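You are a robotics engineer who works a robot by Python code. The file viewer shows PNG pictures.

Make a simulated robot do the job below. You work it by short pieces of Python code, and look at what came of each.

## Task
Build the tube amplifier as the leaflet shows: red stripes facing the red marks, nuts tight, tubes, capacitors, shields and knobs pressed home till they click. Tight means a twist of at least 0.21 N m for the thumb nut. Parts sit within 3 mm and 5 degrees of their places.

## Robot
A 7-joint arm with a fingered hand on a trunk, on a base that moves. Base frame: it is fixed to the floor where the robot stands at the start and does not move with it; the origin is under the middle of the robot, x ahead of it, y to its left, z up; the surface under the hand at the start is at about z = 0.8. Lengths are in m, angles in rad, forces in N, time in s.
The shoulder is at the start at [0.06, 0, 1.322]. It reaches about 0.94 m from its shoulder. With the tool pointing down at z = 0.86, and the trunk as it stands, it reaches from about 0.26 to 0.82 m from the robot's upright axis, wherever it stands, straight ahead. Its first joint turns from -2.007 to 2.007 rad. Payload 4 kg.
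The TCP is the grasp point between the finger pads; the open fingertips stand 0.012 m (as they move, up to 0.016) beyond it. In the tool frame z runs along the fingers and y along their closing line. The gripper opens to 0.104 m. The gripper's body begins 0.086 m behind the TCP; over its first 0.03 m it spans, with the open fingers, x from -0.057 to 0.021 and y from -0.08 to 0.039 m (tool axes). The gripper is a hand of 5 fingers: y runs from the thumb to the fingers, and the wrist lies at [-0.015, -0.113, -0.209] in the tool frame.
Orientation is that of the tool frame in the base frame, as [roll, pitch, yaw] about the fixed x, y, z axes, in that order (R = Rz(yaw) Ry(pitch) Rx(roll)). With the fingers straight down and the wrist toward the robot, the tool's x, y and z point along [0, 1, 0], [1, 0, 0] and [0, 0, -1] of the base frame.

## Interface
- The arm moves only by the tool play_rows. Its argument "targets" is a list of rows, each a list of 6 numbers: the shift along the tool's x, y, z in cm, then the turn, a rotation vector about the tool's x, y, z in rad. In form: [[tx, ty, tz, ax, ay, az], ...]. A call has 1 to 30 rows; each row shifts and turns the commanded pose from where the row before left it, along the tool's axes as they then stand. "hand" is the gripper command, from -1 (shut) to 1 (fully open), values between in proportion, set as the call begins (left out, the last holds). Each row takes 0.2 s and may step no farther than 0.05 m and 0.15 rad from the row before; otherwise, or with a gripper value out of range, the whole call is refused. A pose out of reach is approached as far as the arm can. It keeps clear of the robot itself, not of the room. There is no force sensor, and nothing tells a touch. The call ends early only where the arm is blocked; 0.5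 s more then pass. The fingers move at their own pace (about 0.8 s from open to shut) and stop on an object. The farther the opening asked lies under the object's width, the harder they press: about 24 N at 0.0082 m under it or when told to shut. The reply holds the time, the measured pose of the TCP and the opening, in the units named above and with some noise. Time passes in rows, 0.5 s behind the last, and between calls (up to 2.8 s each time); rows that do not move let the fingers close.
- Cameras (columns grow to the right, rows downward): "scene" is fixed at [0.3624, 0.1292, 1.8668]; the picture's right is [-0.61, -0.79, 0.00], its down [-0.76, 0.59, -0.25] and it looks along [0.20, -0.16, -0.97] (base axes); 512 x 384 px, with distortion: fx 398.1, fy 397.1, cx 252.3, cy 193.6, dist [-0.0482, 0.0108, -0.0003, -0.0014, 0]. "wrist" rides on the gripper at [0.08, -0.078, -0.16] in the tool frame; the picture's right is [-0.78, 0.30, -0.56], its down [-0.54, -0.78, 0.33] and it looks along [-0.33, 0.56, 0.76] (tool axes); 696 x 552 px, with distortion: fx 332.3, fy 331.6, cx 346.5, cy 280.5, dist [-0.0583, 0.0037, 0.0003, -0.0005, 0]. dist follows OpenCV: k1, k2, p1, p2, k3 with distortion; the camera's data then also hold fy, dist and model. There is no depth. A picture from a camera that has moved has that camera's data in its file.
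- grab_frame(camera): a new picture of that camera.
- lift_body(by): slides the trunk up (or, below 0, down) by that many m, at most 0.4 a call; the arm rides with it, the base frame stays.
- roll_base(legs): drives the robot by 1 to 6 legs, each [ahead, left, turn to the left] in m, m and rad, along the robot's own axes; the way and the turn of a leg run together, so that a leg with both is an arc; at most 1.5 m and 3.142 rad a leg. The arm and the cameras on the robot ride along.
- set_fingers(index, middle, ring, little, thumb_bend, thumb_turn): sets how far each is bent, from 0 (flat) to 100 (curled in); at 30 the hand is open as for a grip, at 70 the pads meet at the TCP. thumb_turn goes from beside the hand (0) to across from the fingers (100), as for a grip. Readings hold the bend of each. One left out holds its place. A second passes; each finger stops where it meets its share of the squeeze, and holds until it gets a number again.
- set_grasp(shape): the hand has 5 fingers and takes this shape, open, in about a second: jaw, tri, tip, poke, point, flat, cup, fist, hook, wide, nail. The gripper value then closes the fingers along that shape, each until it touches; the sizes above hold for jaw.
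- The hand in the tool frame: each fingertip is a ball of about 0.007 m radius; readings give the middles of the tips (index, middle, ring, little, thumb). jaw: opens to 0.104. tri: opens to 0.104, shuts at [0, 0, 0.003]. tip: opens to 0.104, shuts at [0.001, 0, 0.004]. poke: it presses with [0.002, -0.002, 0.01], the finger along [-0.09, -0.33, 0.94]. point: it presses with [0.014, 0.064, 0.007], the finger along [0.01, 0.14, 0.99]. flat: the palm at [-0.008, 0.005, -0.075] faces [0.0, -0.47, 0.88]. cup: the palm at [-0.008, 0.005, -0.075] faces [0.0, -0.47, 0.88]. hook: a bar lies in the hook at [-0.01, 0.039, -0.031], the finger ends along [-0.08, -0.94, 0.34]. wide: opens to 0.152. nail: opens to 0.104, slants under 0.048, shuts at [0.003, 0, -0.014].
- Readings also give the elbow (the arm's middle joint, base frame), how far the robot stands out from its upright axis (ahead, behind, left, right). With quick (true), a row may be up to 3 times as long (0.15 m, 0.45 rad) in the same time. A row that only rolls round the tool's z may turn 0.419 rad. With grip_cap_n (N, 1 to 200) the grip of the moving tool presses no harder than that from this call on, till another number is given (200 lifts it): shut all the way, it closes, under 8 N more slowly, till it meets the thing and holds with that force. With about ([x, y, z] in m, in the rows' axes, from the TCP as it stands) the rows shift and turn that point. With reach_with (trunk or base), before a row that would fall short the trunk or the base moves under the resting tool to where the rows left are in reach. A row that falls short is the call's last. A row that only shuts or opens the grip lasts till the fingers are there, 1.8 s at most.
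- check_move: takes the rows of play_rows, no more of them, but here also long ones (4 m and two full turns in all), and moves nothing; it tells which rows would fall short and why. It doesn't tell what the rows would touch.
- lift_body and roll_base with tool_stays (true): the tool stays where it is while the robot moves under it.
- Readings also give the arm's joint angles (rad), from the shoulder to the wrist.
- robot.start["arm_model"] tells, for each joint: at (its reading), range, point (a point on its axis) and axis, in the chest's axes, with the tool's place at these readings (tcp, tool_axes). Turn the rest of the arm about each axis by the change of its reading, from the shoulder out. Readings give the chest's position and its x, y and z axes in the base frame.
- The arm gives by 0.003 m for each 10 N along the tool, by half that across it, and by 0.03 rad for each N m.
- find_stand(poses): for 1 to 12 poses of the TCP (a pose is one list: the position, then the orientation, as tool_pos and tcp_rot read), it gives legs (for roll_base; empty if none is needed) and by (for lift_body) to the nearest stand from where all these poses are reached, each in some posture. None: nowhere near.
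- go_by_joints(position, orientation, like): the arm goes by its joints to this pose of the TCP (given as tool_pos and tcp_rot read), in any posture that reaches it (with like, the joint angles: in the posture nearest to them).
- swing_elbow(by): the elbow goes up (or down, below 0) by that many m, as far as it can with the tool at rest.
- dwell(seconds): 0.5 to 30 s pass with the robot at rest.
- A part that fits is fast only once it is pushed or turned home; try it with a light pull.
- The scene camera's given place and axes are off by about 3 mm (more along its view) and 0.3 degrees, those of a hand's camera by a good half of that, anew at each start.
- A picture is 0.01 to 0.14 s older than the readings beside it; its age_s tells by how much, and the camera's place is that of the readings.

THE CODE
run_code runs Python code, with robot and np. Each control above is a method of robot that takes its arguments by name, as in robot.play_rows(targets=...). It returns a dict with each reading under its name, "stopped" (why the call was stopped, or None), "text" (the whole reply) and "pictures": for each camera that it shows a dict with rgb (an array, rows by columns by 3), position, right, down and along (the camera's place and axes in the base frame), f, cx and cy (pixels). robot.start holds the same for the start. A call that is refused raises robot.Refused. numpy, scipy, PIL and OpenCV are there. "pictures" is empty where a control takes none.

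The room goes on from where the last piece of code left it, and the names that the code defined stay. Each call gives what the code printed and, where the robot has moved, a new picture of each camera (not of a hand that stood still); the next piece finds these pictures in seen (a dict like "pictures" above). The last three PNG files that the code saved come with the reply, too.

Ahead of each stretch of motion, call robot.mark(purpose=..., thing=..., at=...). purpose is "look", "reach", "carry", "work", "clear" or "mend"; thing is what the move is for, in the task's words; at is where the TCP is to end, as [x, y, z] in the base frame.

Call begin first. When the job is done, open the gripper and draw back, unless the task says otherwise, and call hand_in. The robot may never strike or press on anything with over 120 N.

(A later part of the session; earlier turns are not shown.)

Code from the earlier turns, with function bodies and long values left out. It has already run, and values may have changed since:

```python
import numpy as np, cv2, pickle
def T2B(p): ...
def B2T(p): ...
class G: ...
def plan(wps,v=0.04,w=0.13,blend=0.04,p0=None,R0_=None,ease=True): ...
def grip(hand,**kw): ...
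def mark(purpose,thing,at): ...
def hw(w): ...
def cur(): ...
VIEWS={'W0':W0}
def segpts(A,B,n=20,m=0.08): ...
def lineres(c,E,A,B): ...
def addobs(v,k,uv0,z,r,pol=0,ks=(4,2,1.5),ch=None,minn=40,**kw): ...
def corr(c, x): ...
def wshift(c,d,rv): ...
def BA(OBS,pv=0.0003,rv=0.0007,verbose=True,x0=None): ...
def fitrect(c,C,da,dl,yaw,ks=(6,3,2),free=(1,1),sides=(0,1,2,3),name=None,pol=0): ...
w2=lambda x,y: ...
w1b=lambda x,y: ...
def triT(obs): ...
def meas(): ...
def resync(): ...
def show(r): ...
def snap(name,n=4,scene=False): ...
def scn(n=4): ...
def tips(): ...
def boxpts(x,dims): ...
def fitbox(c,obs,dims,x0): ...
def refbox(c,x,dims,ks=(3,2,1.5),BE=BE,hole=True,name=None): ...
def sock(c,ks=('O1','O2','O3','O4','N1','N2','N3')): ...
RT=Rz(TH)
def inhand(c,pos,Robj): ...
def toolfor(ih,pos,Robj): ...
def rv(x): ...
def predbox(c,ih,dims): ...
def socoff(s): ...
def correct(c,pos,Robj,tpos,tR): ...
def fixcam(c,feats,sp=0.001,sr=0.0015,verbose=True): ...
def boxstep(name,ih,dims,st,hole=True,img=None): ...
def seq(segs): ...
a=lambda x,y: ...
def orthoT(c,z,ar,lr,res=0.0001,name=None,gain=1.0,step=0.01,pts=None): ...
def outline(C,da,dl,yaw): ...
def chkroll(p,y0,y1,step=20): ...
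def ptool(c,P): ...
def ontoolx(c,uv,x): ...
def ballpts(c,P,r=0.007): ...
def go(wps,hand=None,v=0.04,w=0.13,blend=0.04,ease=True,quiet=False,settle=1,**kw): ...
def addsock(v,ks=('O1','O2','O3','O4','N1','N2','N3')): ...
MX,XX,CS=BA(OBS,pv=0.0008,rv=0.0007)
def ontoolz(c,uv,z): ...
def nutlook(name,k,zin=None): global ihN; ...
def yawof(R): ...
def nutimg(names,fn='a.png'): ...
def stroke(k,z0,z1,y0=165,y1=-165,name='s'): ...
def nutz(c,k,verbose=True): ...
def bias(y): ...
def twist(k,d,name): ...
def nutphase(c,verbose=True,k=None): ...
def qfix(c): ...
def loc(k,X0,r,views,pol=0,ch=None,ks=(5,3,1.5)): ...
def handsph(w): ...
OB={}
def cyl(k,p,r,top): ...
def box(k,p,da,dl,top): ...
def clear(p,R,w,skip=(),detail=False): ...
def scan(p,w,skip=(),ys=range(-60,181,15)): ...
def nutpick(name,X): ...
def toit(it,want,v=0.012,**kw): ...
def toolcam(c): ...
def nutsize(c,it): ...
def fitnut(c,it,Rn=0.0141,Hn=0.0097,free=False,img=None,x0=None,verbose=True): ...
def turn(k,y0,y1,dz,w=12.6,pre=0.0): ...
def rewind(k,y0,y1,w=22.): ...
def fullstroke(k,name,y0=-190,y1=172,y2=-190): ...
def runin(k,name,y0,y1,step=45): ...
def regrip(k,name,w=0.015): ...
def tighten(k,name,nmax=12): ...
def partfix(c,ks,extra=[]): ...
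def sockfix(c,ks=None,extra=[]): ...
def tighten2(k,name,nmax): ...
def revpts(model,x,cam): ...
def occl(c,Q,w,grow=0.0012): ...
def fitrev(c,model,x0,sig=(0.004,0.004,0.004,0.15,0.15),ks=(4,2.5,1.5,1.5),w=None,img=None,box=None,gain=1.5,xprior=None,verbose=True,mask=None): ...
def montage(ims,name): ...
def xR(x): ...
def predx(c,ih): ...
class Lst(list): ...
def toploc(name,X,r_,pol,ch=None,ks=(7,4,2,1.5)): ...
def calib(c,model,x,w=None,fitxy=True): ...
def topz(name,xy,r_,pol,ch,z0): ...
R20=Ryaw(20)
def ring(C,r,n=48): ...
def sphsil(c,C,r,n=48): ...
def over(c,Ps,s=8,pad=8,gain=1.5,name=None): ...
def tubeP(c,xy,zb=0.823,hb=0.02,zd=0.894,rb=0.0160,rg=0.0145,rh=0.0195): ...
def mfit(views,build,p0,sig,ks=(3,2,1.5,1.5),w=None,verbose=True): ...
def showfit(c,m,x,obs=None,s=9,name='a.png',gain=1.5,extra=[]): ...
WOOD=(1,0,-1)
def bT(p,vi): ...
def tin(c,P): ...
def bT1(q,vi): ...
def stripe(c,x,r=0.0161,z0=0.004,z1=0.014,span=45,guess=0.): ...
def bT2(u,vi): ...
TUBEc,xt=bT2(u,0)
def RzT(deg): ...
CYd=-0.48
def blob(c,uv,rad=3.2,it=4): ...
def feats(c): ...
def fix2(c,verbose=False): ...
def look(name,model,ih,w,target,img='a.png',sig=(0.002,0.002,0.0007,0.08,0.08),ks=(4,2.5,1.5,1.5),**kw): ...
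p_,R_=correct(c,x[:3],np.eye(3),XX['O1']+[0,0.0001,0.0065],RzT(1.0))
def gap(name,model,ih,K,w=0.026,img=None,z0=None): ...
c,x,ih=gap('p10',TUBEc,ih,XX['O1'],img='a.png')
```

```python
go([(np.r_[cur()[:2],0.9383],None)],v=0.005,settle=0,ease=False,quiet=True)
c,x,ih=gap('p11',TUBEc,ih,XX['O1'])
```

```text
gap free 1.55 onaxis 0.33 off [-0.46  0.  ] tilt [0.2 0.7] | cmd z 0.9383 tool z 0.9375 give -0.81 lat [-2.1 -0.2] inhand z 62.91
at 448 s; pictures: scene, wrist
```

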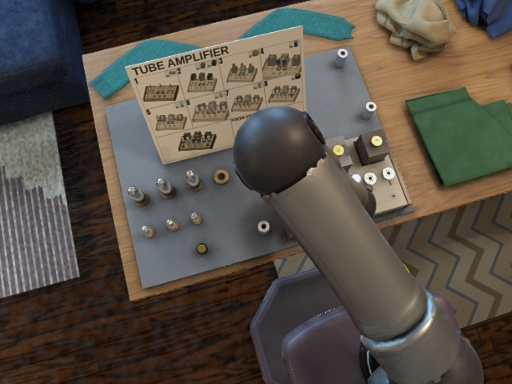

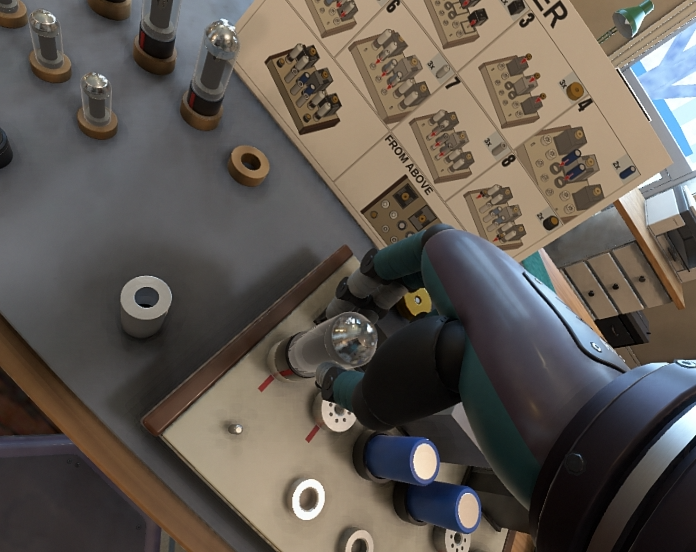

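```python
cyl('BO1',XX['O1'],0.0152,0.962);G.pins=['O2','O3','O4']
def bT3(q,vi):
    m=[('near',0.809-0.8255,0.0197,{'pol':-1,'ch':WOOD,'g':1})]+list(TUBEc)
    return m,np.array([q[0],q[1],q[2],0,0])
BT={}
for k,g in dict(P3=(0.6195,0.318),P2=(0.620,0.393),P1=(0.6205,0.468)).items():
    q=mfit([VIEWS['p1'],VIEWS['p2'],VIEWS['p3']],bT3,[g[0],g[1],0.8255],[.003,.003,.0005],ks=(4,2.5,1.5));BT[k]=q;print(k,np.round(q,4),round(stripe(VIEWS['p2'],np.r_[q,0,0]),1))
p0=cur()
mark('clear','big tube',np.r_[p0[:2],0.99])
grip(hw(0.048))
c,x,_=gap('p12',TUBEc,ih,XX['O1'],w=0.049)
def tohover(k,via):
    q=BT[k];mark('reach','big tube',np.r_[q[:2],0.888])
    go(via+[(np.r_[q[:2],0.965],R20),(np.r_[q[:2],0.93],R20)],settle=2,blend=0.03)
    c=snap(k+'h',3);q=mfit([c],bT3,q,[.003,.003,.0007],w=[0.049]);showfit(c,*bT3(q,0),s=6)
    it=tin(c,q+[0,0,0.0725]);print(np.round(q,4),it*1e3);return q,it
q,it=tohover('P3',[(np.r_[p0[:2],0.995],G.R.copy()),(np.r_[0.56,0.20,0.995],R20)])
```

```text
res [(26, 0.31, 0.31), (20, 0.38, 0.41), (26, 0.48, 0.48), (19, 0.11, 0.11), (23, 0.06, 0.21), (25, -1.14, 1.14), (26, 0.45, 0.45), (26, -0.59, 0.59), (17, -0.11, 0.51), (26, -0.44, 0.44), (27, -0.36, 0.64), (22, 0.35, 0.35), (19, -0.01, 0.52), (26, -0.54, 0.54), (26, -0.18, 0.32), (22, -0.53, 0.53), (26, 0.18, 0.27), (22, 0.53, 0.53), (27, -0.1, 0.46), (26, -0.2, 0.51), (26, -0.15, 0.34)]
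stripe az 0.2 width 15.2 contrast 49
P3 [0.6197 0.3179 0.8263] 0.2
res [(26, 0.29, 0.33), (25, -0.35, 0.45), (26, 0.78, 0.78), (25, 0.23, 0.31), (28, 0.63, 0.63), (14, -0.1, 1.2), (25, 0.25, 0.35), (26, -0.45, 0.45), (26, -0.2, 0.2), (26, -0.02, 0.27), (27, 0.04, 0.54), (28, 0.4, 0.61), (12, -0.11, 1.04), (24, 0.02, 0.33), (26, -0.09, 0.12), (26, -0.68, 0.68), (26, 0.29, 0.38), (28, 0.7, 0.7), (28, 0.18, 0.44), (13, 0.09, 0.72), (25, -0.09, 0.23)]
stripe az -2.3 width 17.5 contrast 60
P2 [0.6224 0.3947 0.82  ] -2.3
res [(26, 0.29, 0.41), (26, 0.47, 0.47), (26, 0.5, 0.5), (25, 0.5, 0.52), (28, 0.45, 0.74), (12, -0.95, 1.22), (23, 0.54, 0.72), (26, -0.63, 0.63), (26, -0.36, 0.36), (26, -0.53, 0.59), (21, -0.33, 0.33), (27, 0.01, 0.56), (0, None, None), (21, 0.06, 0.31), (26, -0.22, 0.22), (26, 0.03, 0.21), (26, -0.28, 0.37), (27, 0.27, 0.86), (27, 0.18, 0.48), (12, -0.01, 0.39), (20, -0.03, 0.22)]
stripe az -6.8 width 25.4 contrast 51
P1 [0.6232 0.4712 0.8201] -6.8
t 450.0 cmd [0.4936 0.079  0.9383] err mm [-0.   -0.5   1.27] deg [0.21 0.06 0.36] w 0.0484 q [-0.4   1.16 -0.48  2.21 -0.56 -0.97  0.52] stop None
gap free 2.01 onaxis 1.00 off [-0.35 -0.02] tilt [-0.2 -0.1] | cmd z 0.9383 tool z 0.9394 give 1.08 lat [-0.7 -0.3] inhand z 64.36
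t 453.6 cmd [0.6197 0.3179 0.93  ] err mm [-4.5   0.22  1.69] deg [ 0.29 -0.24  0.35] w 0.0484 q [-0.78  1.16 -0.34  1.67 -0.31 -0.32  0.71] stop None
res [(26, -0.1, 0.12), (24, 0.09, 0.13), (26, 0.1, 0.11), (19, 0.14, 0.23), (24, 0.31, 0.34), (25, -0.14, 0.36), (26, -0.11, 0.13)]
[0.6178 0.3183 0.8265] [-0.8575  2.305  32.6568]
at 454 s; pictures: scene, wrist, a.png
```

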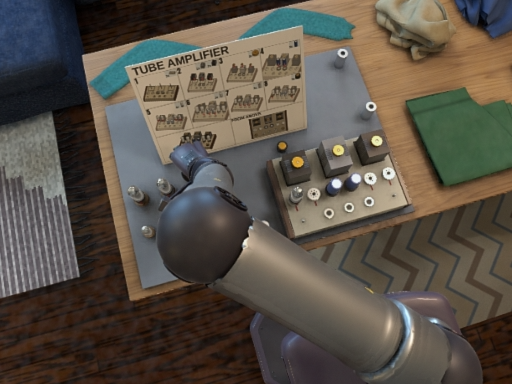

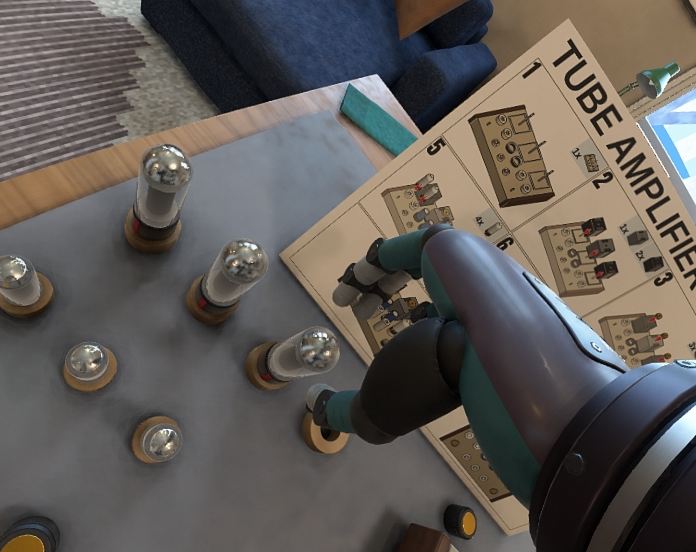

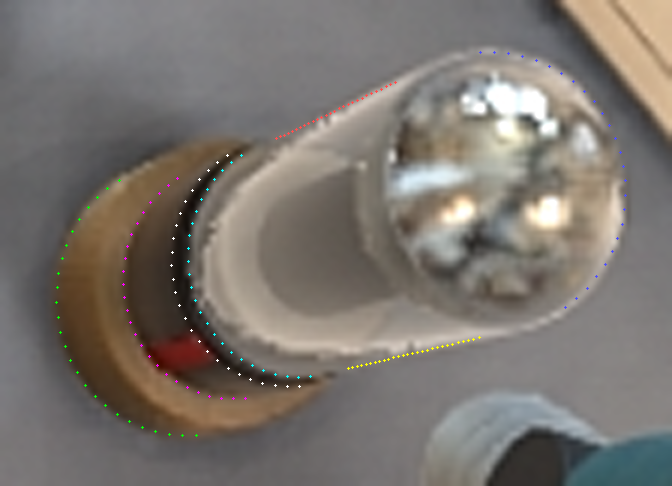

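```python
import io,contextlib
def basez(c,K,fix=True):
    with contextlib.redirect_stdout(io.StringIO()):
        if fix: c=fix2(c)
        m=[TUBEc[0],TUBEc[1],TUBEc[4]]
        z=mfit([c],lambda u,vi:(m,np.r_[K[:2],K[2]+u[0],0,0]),[0.0005],[0.003],ks=(2.5,1.5),verbose=False)
        z3=[mfit([c],lambda u,vi:([mm],np.r_[K[:2],K[2]+u[0],0,0]),z,[0.003],ks=(1.5,),verbose=False)[0] for mm in m]
    return round(z[0]*1e3,2),np.round(np.array(z3)*1e3,2)
G.pins=['O1','O2','O3','O4']
for n in ['p8','p90','p91','p10','p11','p12']: print(n,basez(VIEWS[n],XX['O1']))
G.pins=['O2','O3','O4']
```

```text
p8 (np.float64(0.56), array([ 0.6 ,  4.32, -1.19]))
p90 (np.float64(3.09), array([1.36, 3.39, 3.35]))
p91 (np.float64(1.21), array([0.37, 1.45, 1.35]))
p10 (np.float64(1.31), array([0.41, 1.59, 1.47]))
p11 (np.float64(1.22), array([0.42, 1.39, 1.38]))
p12 (np.float64(1.1), array([0.66, 1.21, 1.21]))
at 454 s; pictures: none, as the robot has not moved
```

```python
def downbig(k,q,it):
    toit(it,[0.0005,0.001,-0.009],settle=2)
    c=snap(k+'g',3);q=mfit([c],bT3,q,[.002,.002,.0007],w=[0.049]);showfit(c,*bT3(q,0),s=6)
    it=tin(c,q+[0,0,0.0725]);print(np.round(q,4),it*1e3);xt=np.r_[q,0,0];az=stripe(c,xt)
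    return q,it,inhand(c,q,np.eye(3)),az
q,it,ih,az=downbig('P3',q,it)
```

```text
t 455.3 cmd [0.6214 0.3171 0.8883] err mm [-2.7 -0.5  3.1] deg [ 0.23 -0.24  0.31] w 0.0484 q [-0.78  1.28 -0.36  1.6  -0.28 -0.36  0.73] stop None
res [(26, -0.06, 0.08), (26, 0.12, 0.15), (26, 0.04, 0.12), (22, 0.13, 0.13), (25, 0.15, 0.29), (21, -0.51, 0.61), (26, -0.09, 0.12)]
[0.6183 0.3173 0.827 ] [ 0.8826 -0.0294 -8.0267]
stripe az 0.0 width 15.9 contrast 48
at 455 s; pictures: scene, wrist, a.png
```

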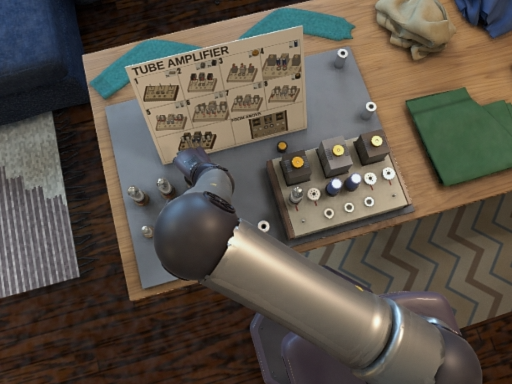

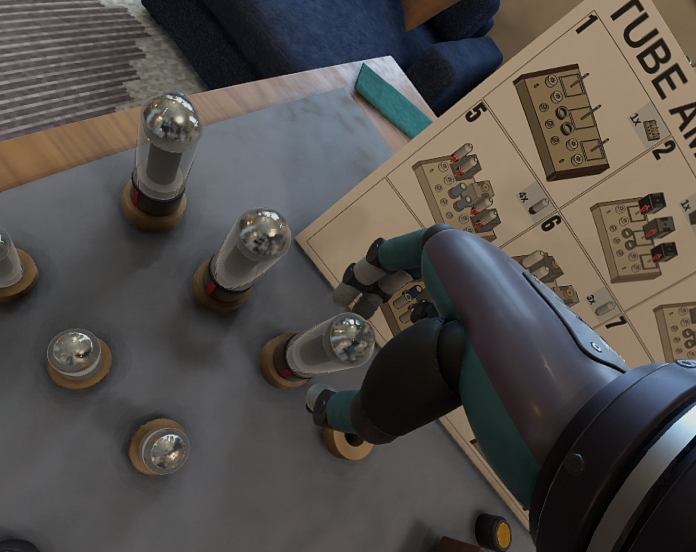

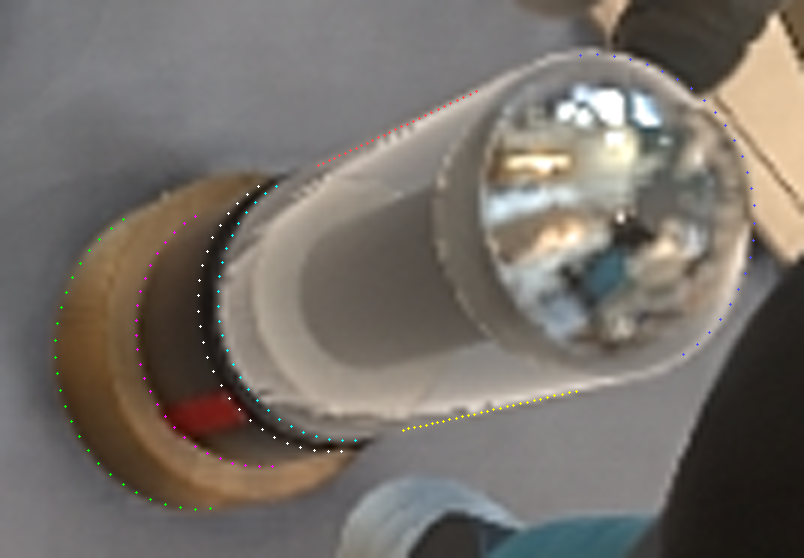

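```python
def carrybig(k,K,ih,az,bias=(0,0,0),high=1.055):
    grip(hw(0.016));del OB[k]
    mark('carry','big tube',np.r_[XX[K][:2],0.937])
    R_=RT@RzT(CYd-az)@RT.T@G.R
    ih=(ih[0]-[0,0,0.001],ih[1])
    p_=B2T(T2B(XX[K]+[0,0,0.0205])-R_@ih[0])-np.array(bias)
    p0=cur();d=p_-p0;d[2]=0;d/=np.linalg.norm(d)
    wps=[(p0+[0,0,0.03],G.R.copy()),(np.r_[(p0+0.04*d)[:2],high-0.03],R_),(np.r_[(p0+0.13*d)[:2],high],R_),(np.r_[p_[:2],high+0.005],R_),(np.r_[p_[:2],0.99],R_),(p_,R_)]
    ps=plan([(T2B(p0+[0,0,0.02]),G.R.copy())],0.01,0.13,0.04,ease=False)
    go(wps,settle=2,blend=0.02)
    c,x,ih=look(k+'s',TUBEc,ih,0.026,XX[K]);az=stripe(c,x);return c,x,ih,az
c,x,ih,az=carrybig('P3','O2',ih,az,bias=(-0.0005,-0.0005,0.001))
```

```text
t 456.8 cmd [0.6214 0.3171 0.8883] err mm [-2.74 -0.76  3.09] deg [ 0.22 -0.23  0.3 ] w 0.0227 q [-0.78  1.28 -0.36  1.6  -0.28 -0.36  0.73] stop None
t 460.8 cmd [0.4918 0.0277 0.956 ] err mm [-0.97 -0.52  0.75] deg [ 0.21 -0.07  0.41] w 0.0221 q [-0.15  1.06 -0.43  2.22 -0.72 -0.95  0.39] stop None
fix n 19 rms 0.07 true-cmd mm [-0.83 -0.47  0.65] [ 0.31 -0.09  0.51]
O30 O31 O32 O33 O34 O35 O36 O37 O40 O41 O42 O43 O47 N1 N2 C2
fit [0.489  0.0284 0.8934] tilt [-0.31  0.35] sd [0.17 0.14 0.54 0.16 0.29] res [(21, 0.16), (26, -0.03), (25, 0.02), (24, -0.18), (26, -0.01)]
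in hand [ 1.5  -1.66 63.28] was [ 0.72 -0.42 63.47] | off target mm [-1.68  0.68 20.35]
stripe az 0.5 width 15.1 contrast 52
at 461 s; pictures: scene, wrist, a.png
```

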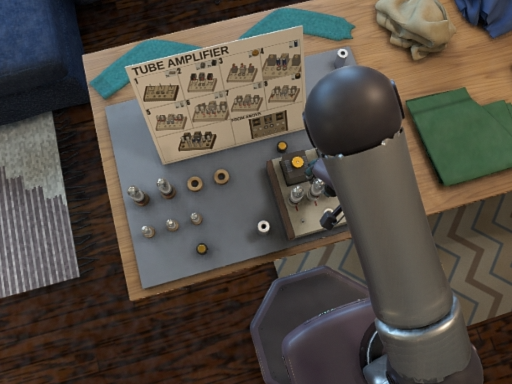

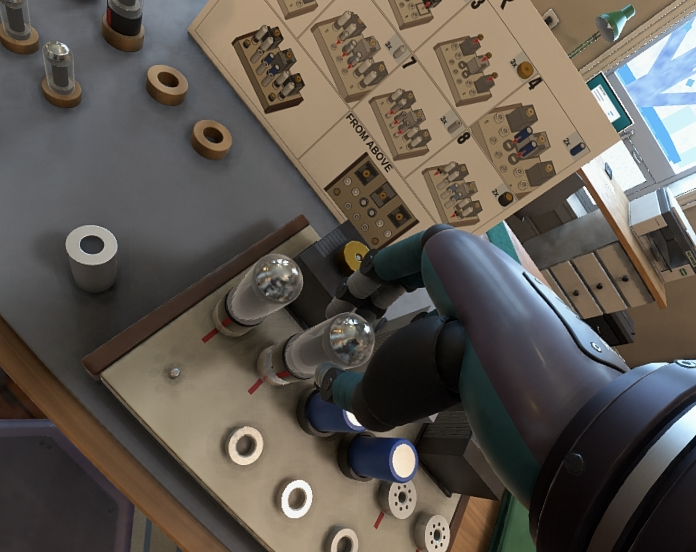

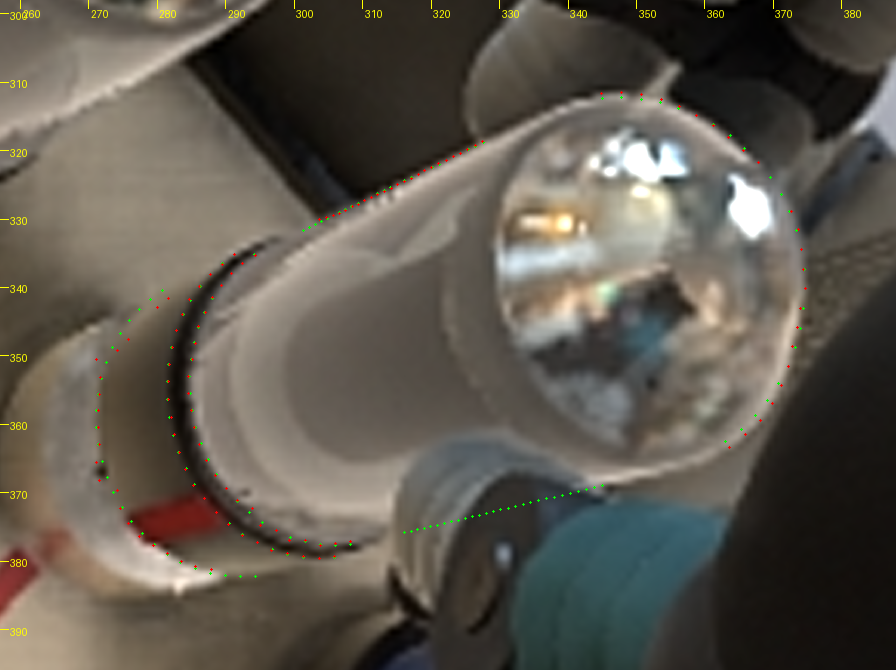

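```python
OFF=np.array([-0.00025,0,0])
def mouth(name,K,c,x,ih,az,h=0.015):
    p_,R_=correct(c,x[:3],xR(x),XX[K]+OFF+[0,0,h],RzT(0.7*(CYd-az)))
    go([(np.r_[p_[:2],p_[2]+0.4*(cur()[2]-p_[2])],R_),(p_,R_)],v=0.004,settle=1,blend=0.001)
    c,x,ih=look(name,TUBEc,ih,0.026,XX[K]+OFF);az=stripe(c,x);return c,x,ih,az
c,x,ih,az=mouth('P3m','O2',c,x,ih,az)
```

```text
t 461.6 cmd [0.4929 0.0267 0.9507] err mm [-0.41 -1.22  0.47] deg [0.33 0.13 0.34] w 0.0221 q [-0.14  1.08 -0.43  2.22 -0.7  -0.96  0.39] stop None
fix n 17 rms 0.08 true-cmd mm [-1.03 -1.24  1.22] [0.33 0.09 0.52]
O30 O31 O33 O34 O35 O36 O37 O40 O41 O43 O47 N1 N2 C2
fit [0.49   0.027  0.8888] tilt [0.  0.1] sd [0.17 0.14 0.55 0.17 0.3 ] res [(19, 0.15), (26, -0.04), (24, 0.03), (24, -0.17), (26, -0.0)]
in hand [ 1.55 -1.69 63.11] was [ 1.5  -1.66 63.28] | off target mm [-0.42 -0.72 15.75]
stripe az 0.1 width 15.3 contrast 49
at 462 s; pictures: scene, wrist, a.png
```

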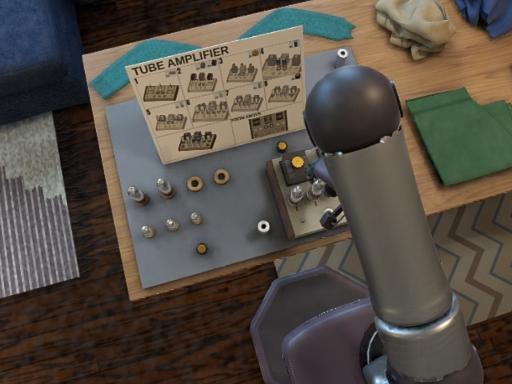

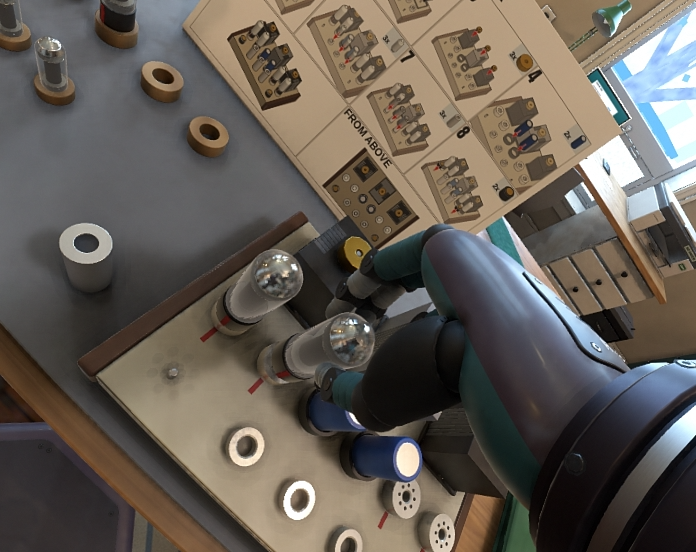

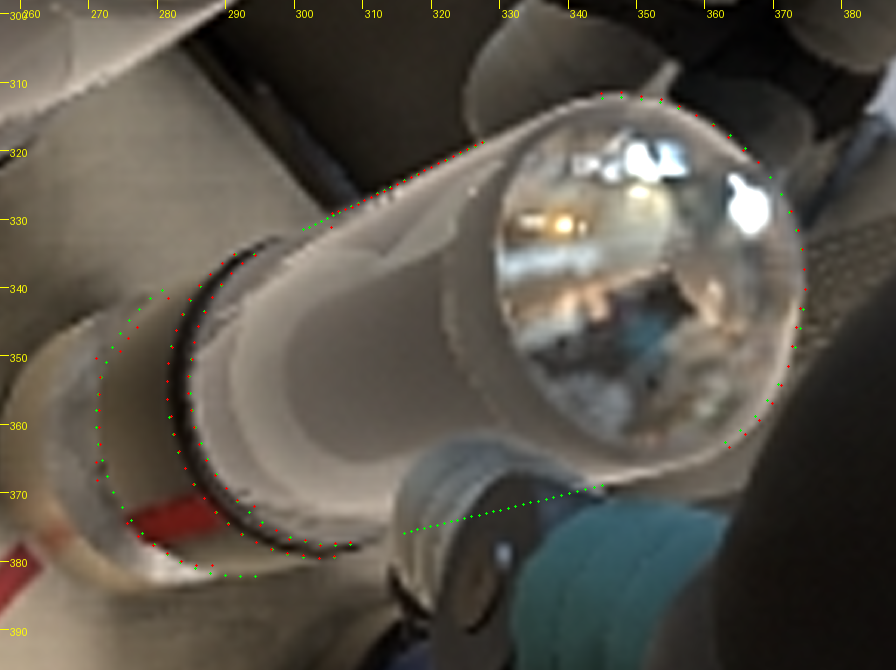

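```python
def enter(name,K,c,x,ih,h=0.005):
    mark('work','big tube',np.r_[cur()[:2],0.932])
    p_,R_=correct(c,x[:3],np.eye(3),XX[K]+OFF+[0,0,h],np.eye(3))
    go([(np.r_[p_[:2],cur()[2]-0.001],R_),(p_,R_)],v=0.004,settle=0,blend=0.001,quiet=True)
    c,x,ih=gap(name,TUBEc,ih,XX[K],img='a.png');return c,x,ih
c,x,ih=enter('P3e','O2',c,x,ih)
```

```text
gap free 4.89 onaxis 3.09 off [-0.3   0.37] tilt [0.1 0.3] | cmd z 0.9399 tool z 0.9411 give 1.21 lat [-1.  -0.9] inhand z 63.22
at 463 s; pictures: scene, wrist, a.png
```

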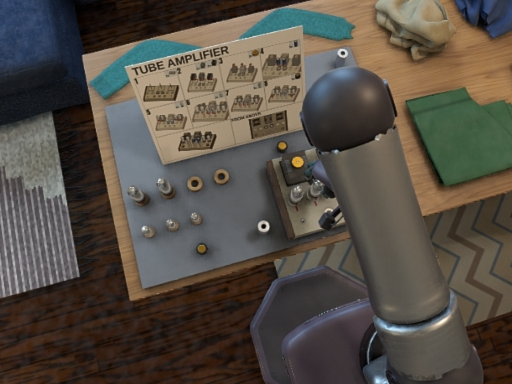

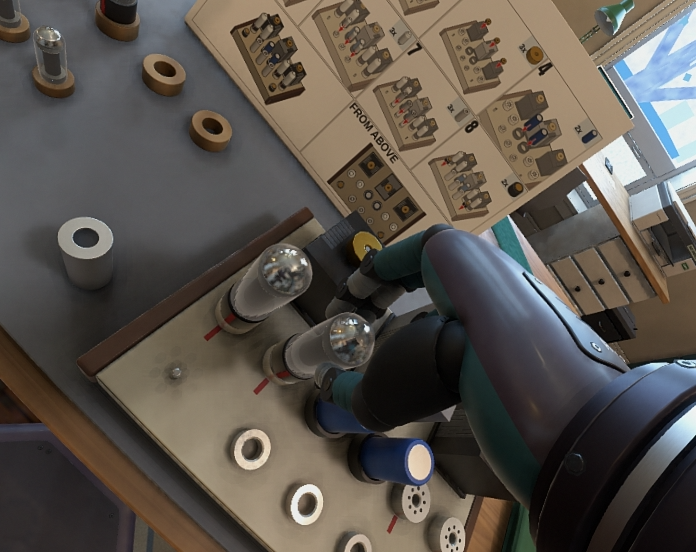

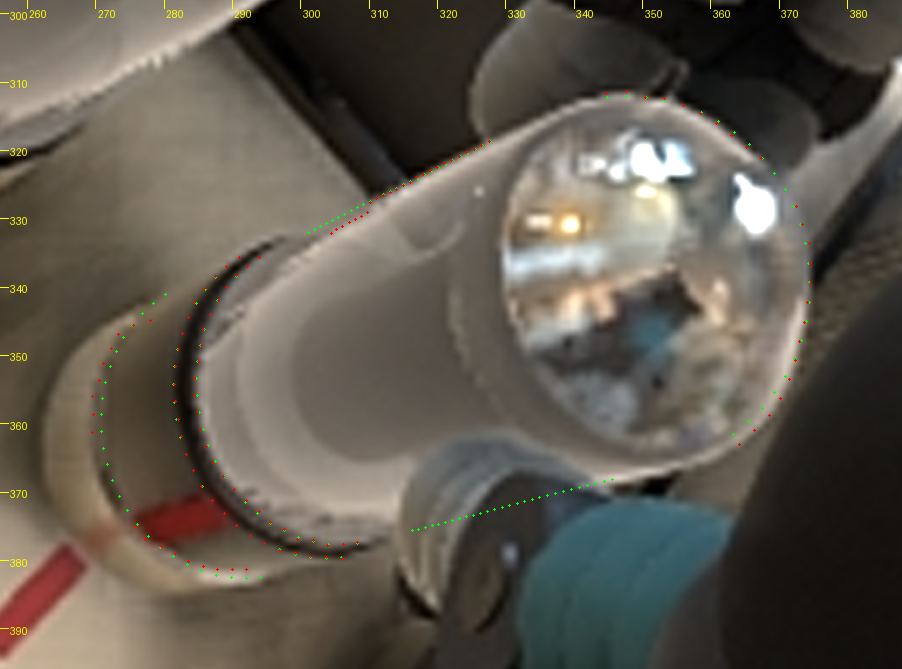

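```python
def presspull(name,K,x,ih,extra=0.0062,pull=0.002):
    g=x[2]-XX[K][2]-0.0012
    go([(cur()+[0,0,-g-extra],None)],v=0.004,settle=0,ease=False,quiet=True)
    c,x,ih=gap(name+'p',TUBEc,ih,XX[K],img='a.png');print('basez',basez(c,XX[K],False));stripe(c,x)
    tz=B2T(c['tool'][0])[2]
    go([(np.r_[cur()[:2],tz+pull],None)],v=0.005,settle=0,ease=False,quiet=True)
    c,x,ih=gap(name+'u',TUBEc,ih,XX[K]);print('basez',basez(c,XX[K],False));return c,x,ih
c,x,ih=presspull('P3','O2',x,ih)
```

```text
gap free 0.84 onaxis 0.12 off [-0.34 -0.11] tilt [0.  0.8] | cmd z 0.9300 tool z 0.9377 give 7.72 lat [-1.4 -0.8] inhand z 63.87
basez (np.float64(0.96), array([0.14, 1.14, 1.22]))
stripe az -0.3 width 15.8 contrast 47
gap free 1.76 onaxis 0.33 off [-0.47 -0.07] tilt [-0.2  0.3] | cmd z 0.9397 tool z 0.9394 give -0.30 lat [-1.5 -1. ] inhand z 64.67
basez (np.float64(1.06), array([0.23, 1.24, 1.28]))
at 465 s; pictures: scene, wrist, a.png
```

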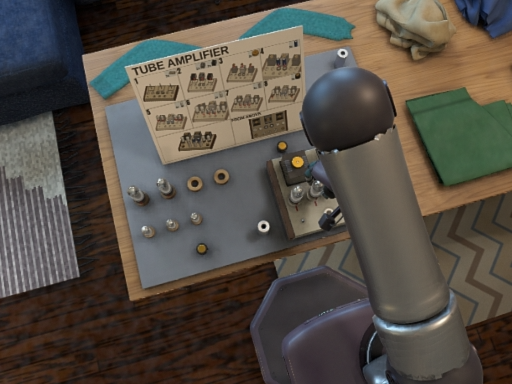

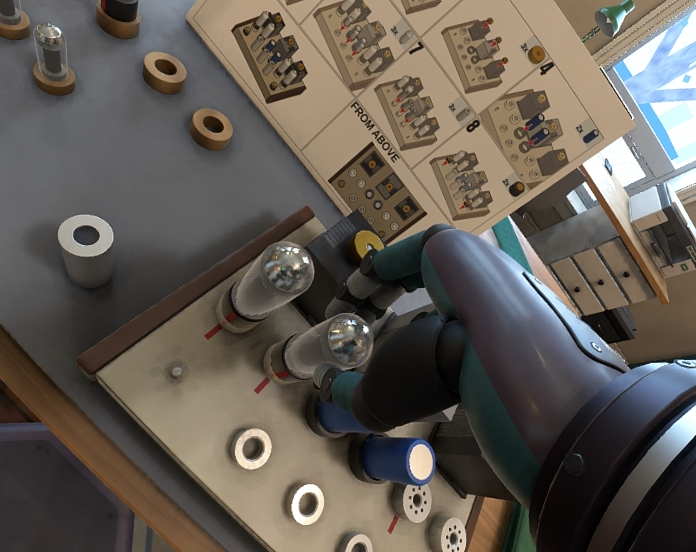

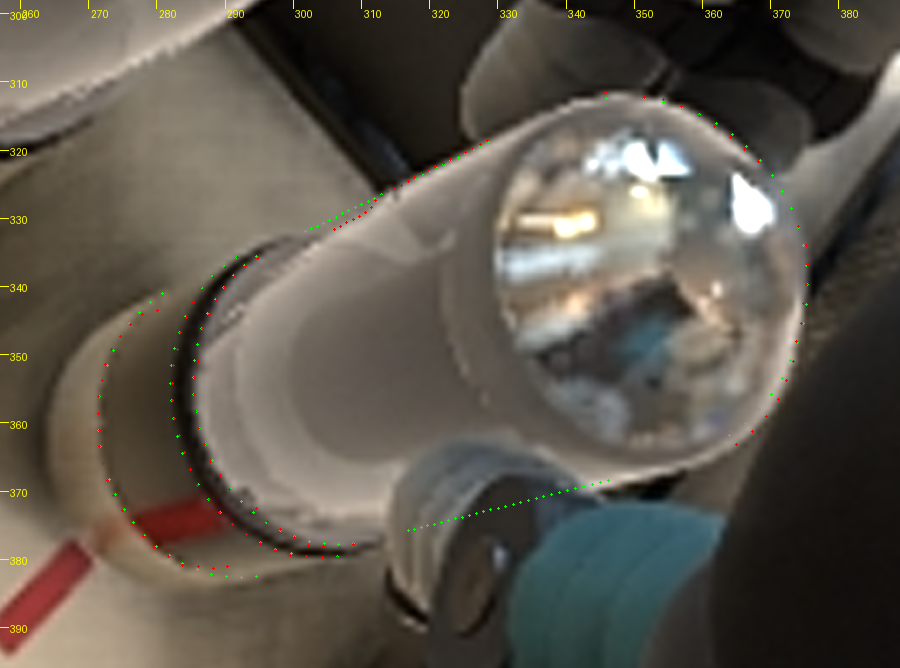

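```python
cyl('BO2',XX['O2'],0.0152,0.962);G.pins=['O3','O4']
for k,g in dict(P2=(0.6195,0.393),P1=(0.620,0.468)).items():
    q=mfit([VIEWS['P3h'],VIEWS['P3g']],bT3,[g[0],g[1],0.8265],[.003,.003,.0002],ks=(4,2.5,1.5),verbose=False);BT[k]=q;print(k,np.round(q,4))
def release(name,K,ih):
    p0=cur();mark('clear','big tube',np.r_[p0[:2],0.99]);grip(hw(0.048))
    c,x,_=gap(name,TUBEc,ih,XX[K],w=0.049);print('basez',basez(c,XX[K],False));return p0
p0=release('P3r','O2',ih)
BT['P2'][:2]+=[0.002,0]
q,it=tohover('P2',[(np.r_[p0[:2],1.0],G.R.copy()),(np.r_[0.56,0.22,0.995],R20)])
```

```text
P2 [0.6187 0.3924 0.8266]
P1 [0.6203 0.4683 0.8236]
t 466.5 cmd [0.4933 0.0274 0.9397] err mm [-0.33 -1.2   1.15] deg [ 0.14 -0.15  0.34] w 0.0483 q [-0.14  1.12 -0.42  2.2  -0.67 -0.98  0.36] stop None
gap free 2.18 onaxis 0.52 off [-0.47  0.04] tilt [-0.2 -0.1] | cmd z 0.9397 tool z 0.9411 give 1.36 lat [-0.6 -1.7] inhand z 65.89
basez (np.float64(0.99), array([0.21, 1.18, 1.15]))
t 470.2 cmd [0.6207 0.3924 0.93  ] err mm [-3.85  0.71  0.94] deg [0.33 0.05 0.15] w 0.0483 q [-0.86  1.19 -0.3   1.52 -0.06 -0.16  0.54] stop None
res [(26, -0.07, 0.14), (26, 0.09, 0.13), (26, 0.12, 0.13), (21, 0.48, 0.48), (24, 0.8, 0.8), (25, -0.32, 0.41), (26, -0.23, 0.23)]
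[0.6187 0.3933 0.8263] [-0.5303  1.7249 32.0944]
at 470 s; pictures: scene, wrist, a.png
```

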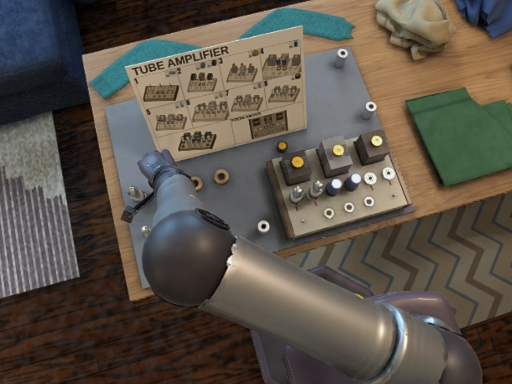

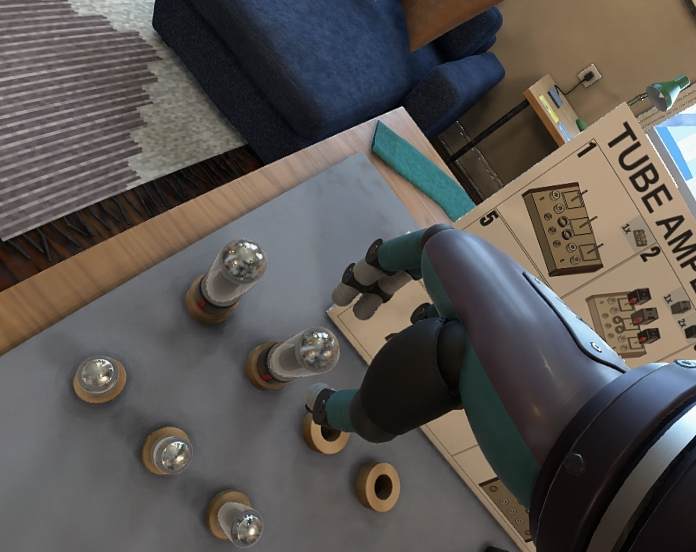

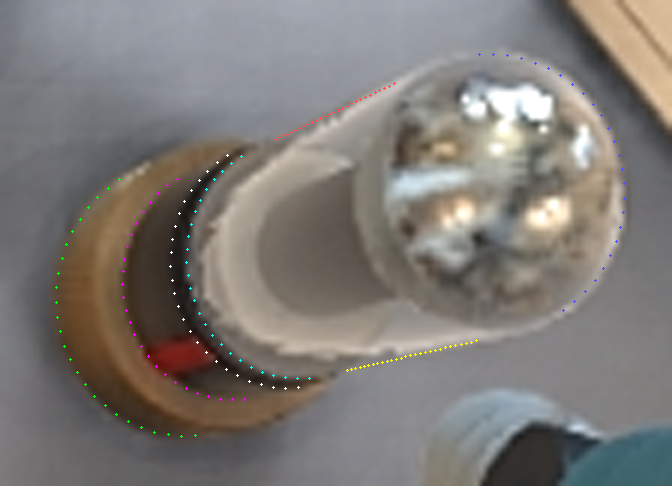

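```python
q,it,ih,az=downbig('P2',q,it)
```

```text
t 472.0 cmd [0.6218 0.3916 0.8889] err mm [-2.27  1.03  1.63] deg [ 0.42 -0.05  0.17] w 0.0483 q [-0.86  1.3  -0.3   1.45 -0.04 -0.2   0.55] stop None
res [(26, -0.12, 0.13), (26, 0.13, 0.13), (26, 0.05, 0.11), (21, 0.23, 0.23), (23, 0.29, 0.29), (21, -0.4, 0.55), (26, -0.04, 0.12)]
[0.6201 0.394  0.8257] [ 1.0768  1.0207 -7.69  ]
stripe az -0.3 width 16.1 contrast 55
at 472 s; pictures: scene, wrist, a.png
```

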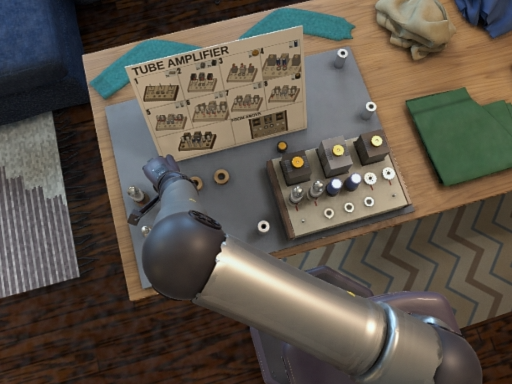

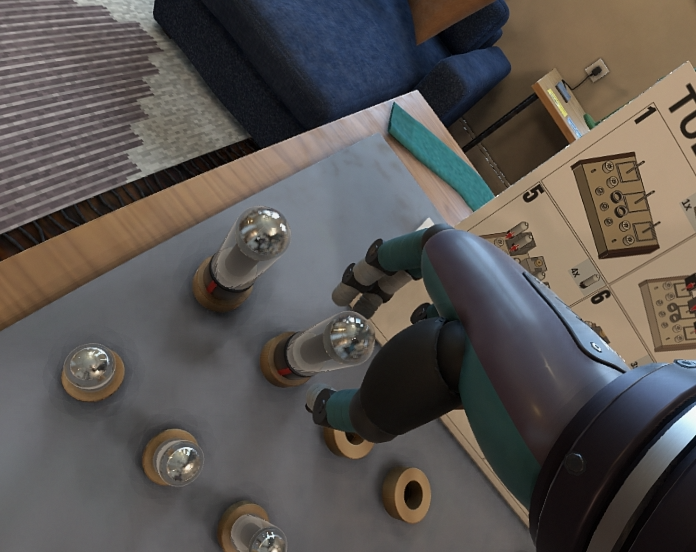

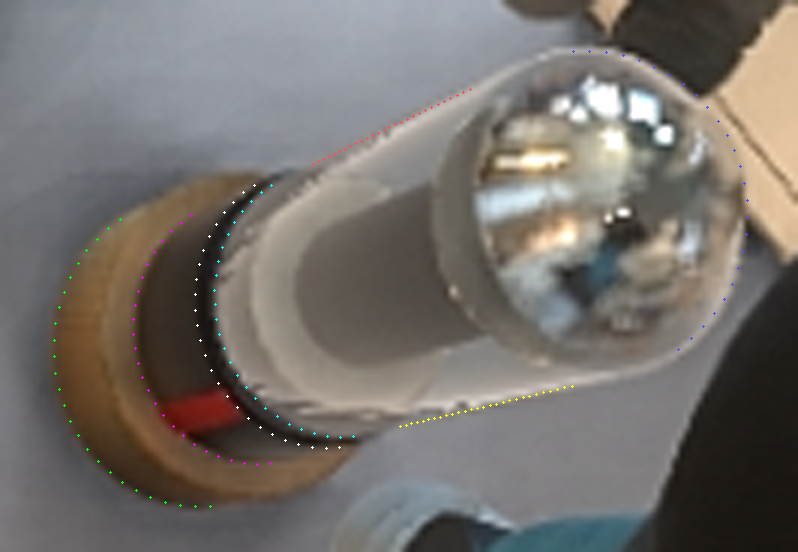

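```python
c,x,ih,az=carrybig('P2','O3',ih,az,bias=(-0.0008,-0.0003,0.001))
```

```text
t 473.4 cmd [0.6218 0.3916 0.8889] err mm [-2.45  1.01  1.32] deg [ 0.4  -0.03  0.16] w 0.0208 q [-0.86  1.3  -0.3   1.45 -0.03 -0.2   0.55] stop None
t 478.4 cmd [ 0.4896 -0.1288  0.9563] err mm [-1.   -1.76  2.52] deg [ 0.32 -0.07  0.28] w 0.0208 q [ 0.53  1.02 -0.24  1.99 -1.27 -0.78  0.36] stop None
fix n 16 rms 0.08 true-cmd mm [-1.32 -1.12  1.36] [ 0.34 -0.08  0.39]
O33 O42 O43 O44 O45 O46 N1 N2 N3 C1 C2
fit [ 0.4887 -0.1307  0.8942] tilt [-1.54 -1.43] sd [0.17 0.13 0.57 0.15 0.29] res [(20, 0.18), (25, 0.01), (25, -0.02), (24, -0.16), (26, -0.07)]
in hand [-1.24 -0.05 63.46] was [ 0.6   0.78 63.81] | off target mm [-0.57 -2.45 21.2 ]
stripe az 1.4 width 15.2 contrast 55
at 478 s; pictures: scene, wrist, a.png
```

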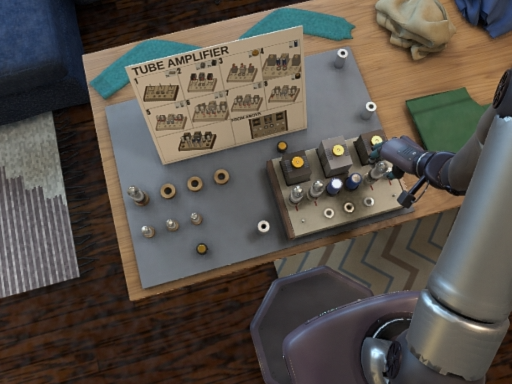

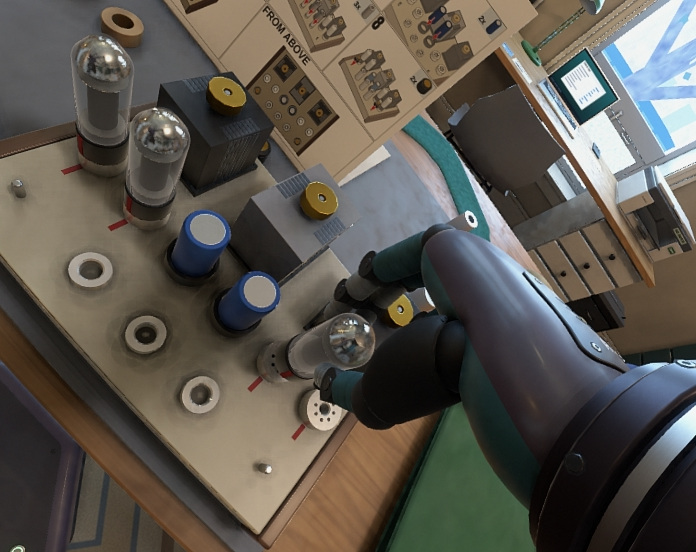

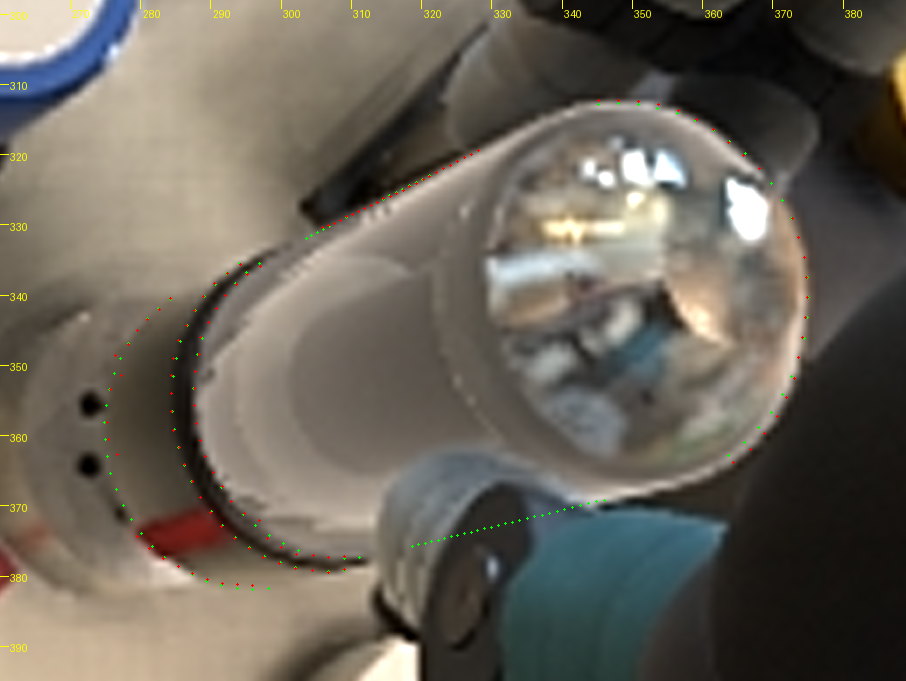

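```python
c,x,ih,az=mouth('P2m','O3',c,x,ih,az)
```

```text
t 479.4 cmd [ 0.4915 -0.1281  0.9501] err mm [ 1.21 -0.65  1.27] deg [ 0.19 -0.04  0.41] w 0.0212 q [ 0.53  1.04 -0.23  1.96 -1.29 -0.76  0.42] stop None
fix n 15 rms 0.08 true-cmd mm [-0.19 -0.89  1.45] [ 0.13 -0.06  0.59]
O42 O43 O44 O45 O46 N1 N2 N3 C1 C2
fit [ 0.4897 -0.1275  0.8883] tilt [0.69 0.39] sd [0.15 0.12 0.56 0.16 0.28] res [(19, 0.14), (26, 0.07), (23, 0.02), (25, -0.06), (26, -0.08)]
in hand [-0.34 -0.24 63.37] was [-1.24 -0.05 63.46] | off target mm [ 0.59  0.77 15.22]
stripe az -0.6 width 15.4 contrast 53
at 479 s; pictures: scene, wrist, a.png
```

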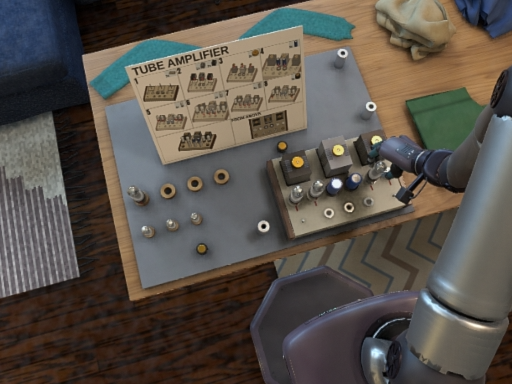

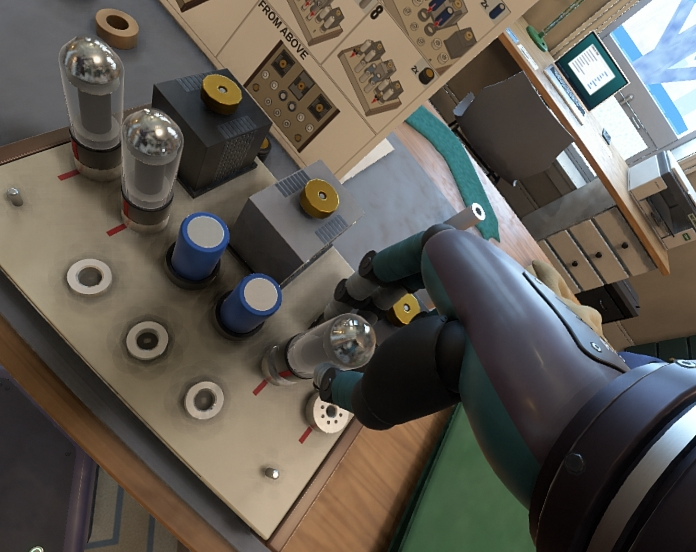

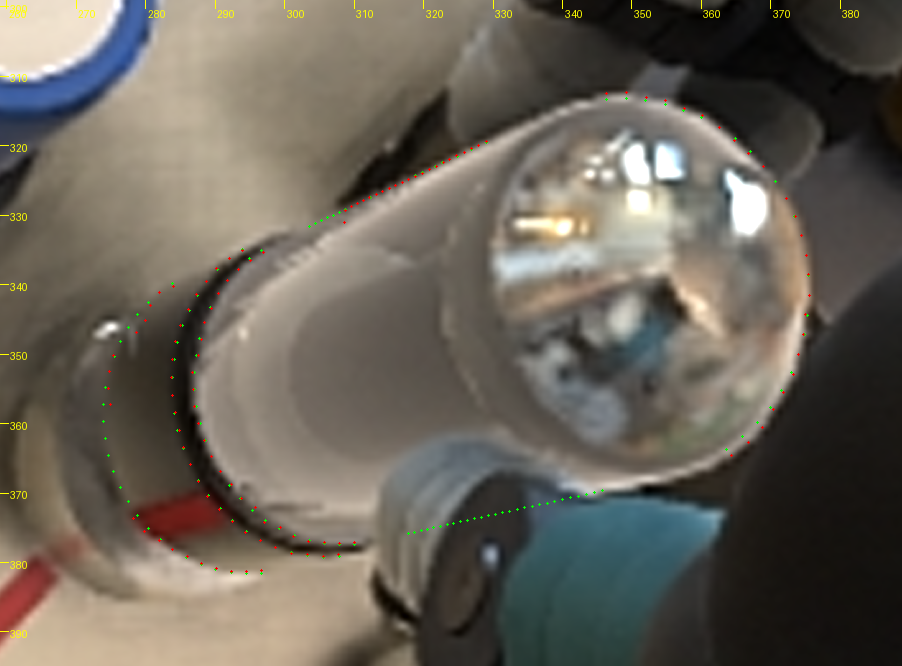

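```python
c,x,ih=enter('P2e','O3',c,x,ih)
```

```text
gap free 5.75 onaxis 4.65 off [-0.15  0.36] tilt [0.7 0.4] | cmd z 0.9399 tool z 0.9417 give 1.82 lat [ 0.1 -0.5] inhand z 62.99
at 481 s; pictures: scene, wrist, a.png
```

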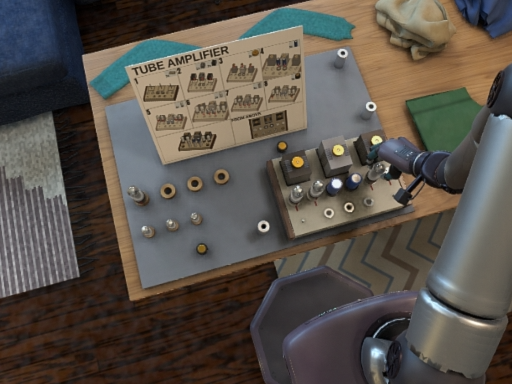

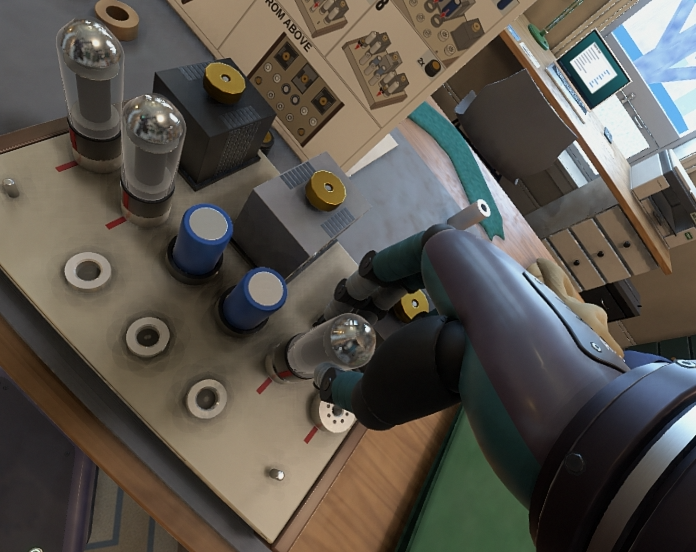

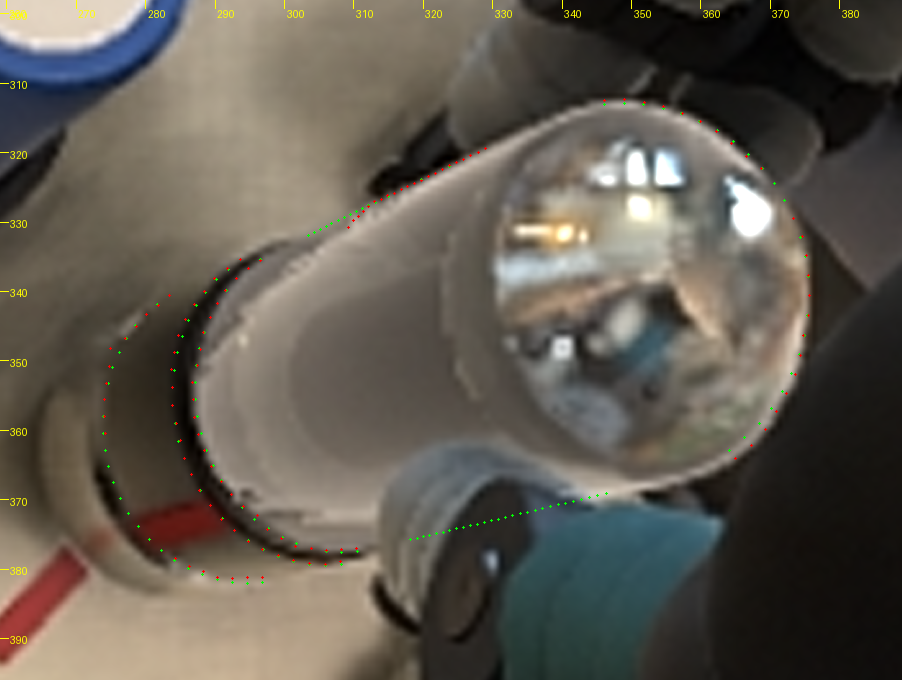

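```python
c,x,ih=presspull('P2','O3',x,ih,pull=0.0022)
```

```text
gap free 0.45 onaxis 0.06 off [-0.11 -0.  ] tilt [0.2 0.9] | cmd z 0.9292 tool z 0.9365 give 7.31 lat [-0.4 -0.1] inhand z 63.00
basez (np.float64(1.11), array([-0.04,  1.35,  1.27]))
stripe az -0.4 width 15.4 contrast 45
gap free 1.59 onaxis 0.50 off [-0.29 -0.  ] tilt [-0.   0.2] | cmd z 0.9387 tool z 0.9385 give -0.17 lat [-0.3 -0.9] inhand z 63.92
basez (np.float64(1.1), array([0.34, 1.37, 1.19]))
at 483 s; pictures: scene, wrist, a.png
```

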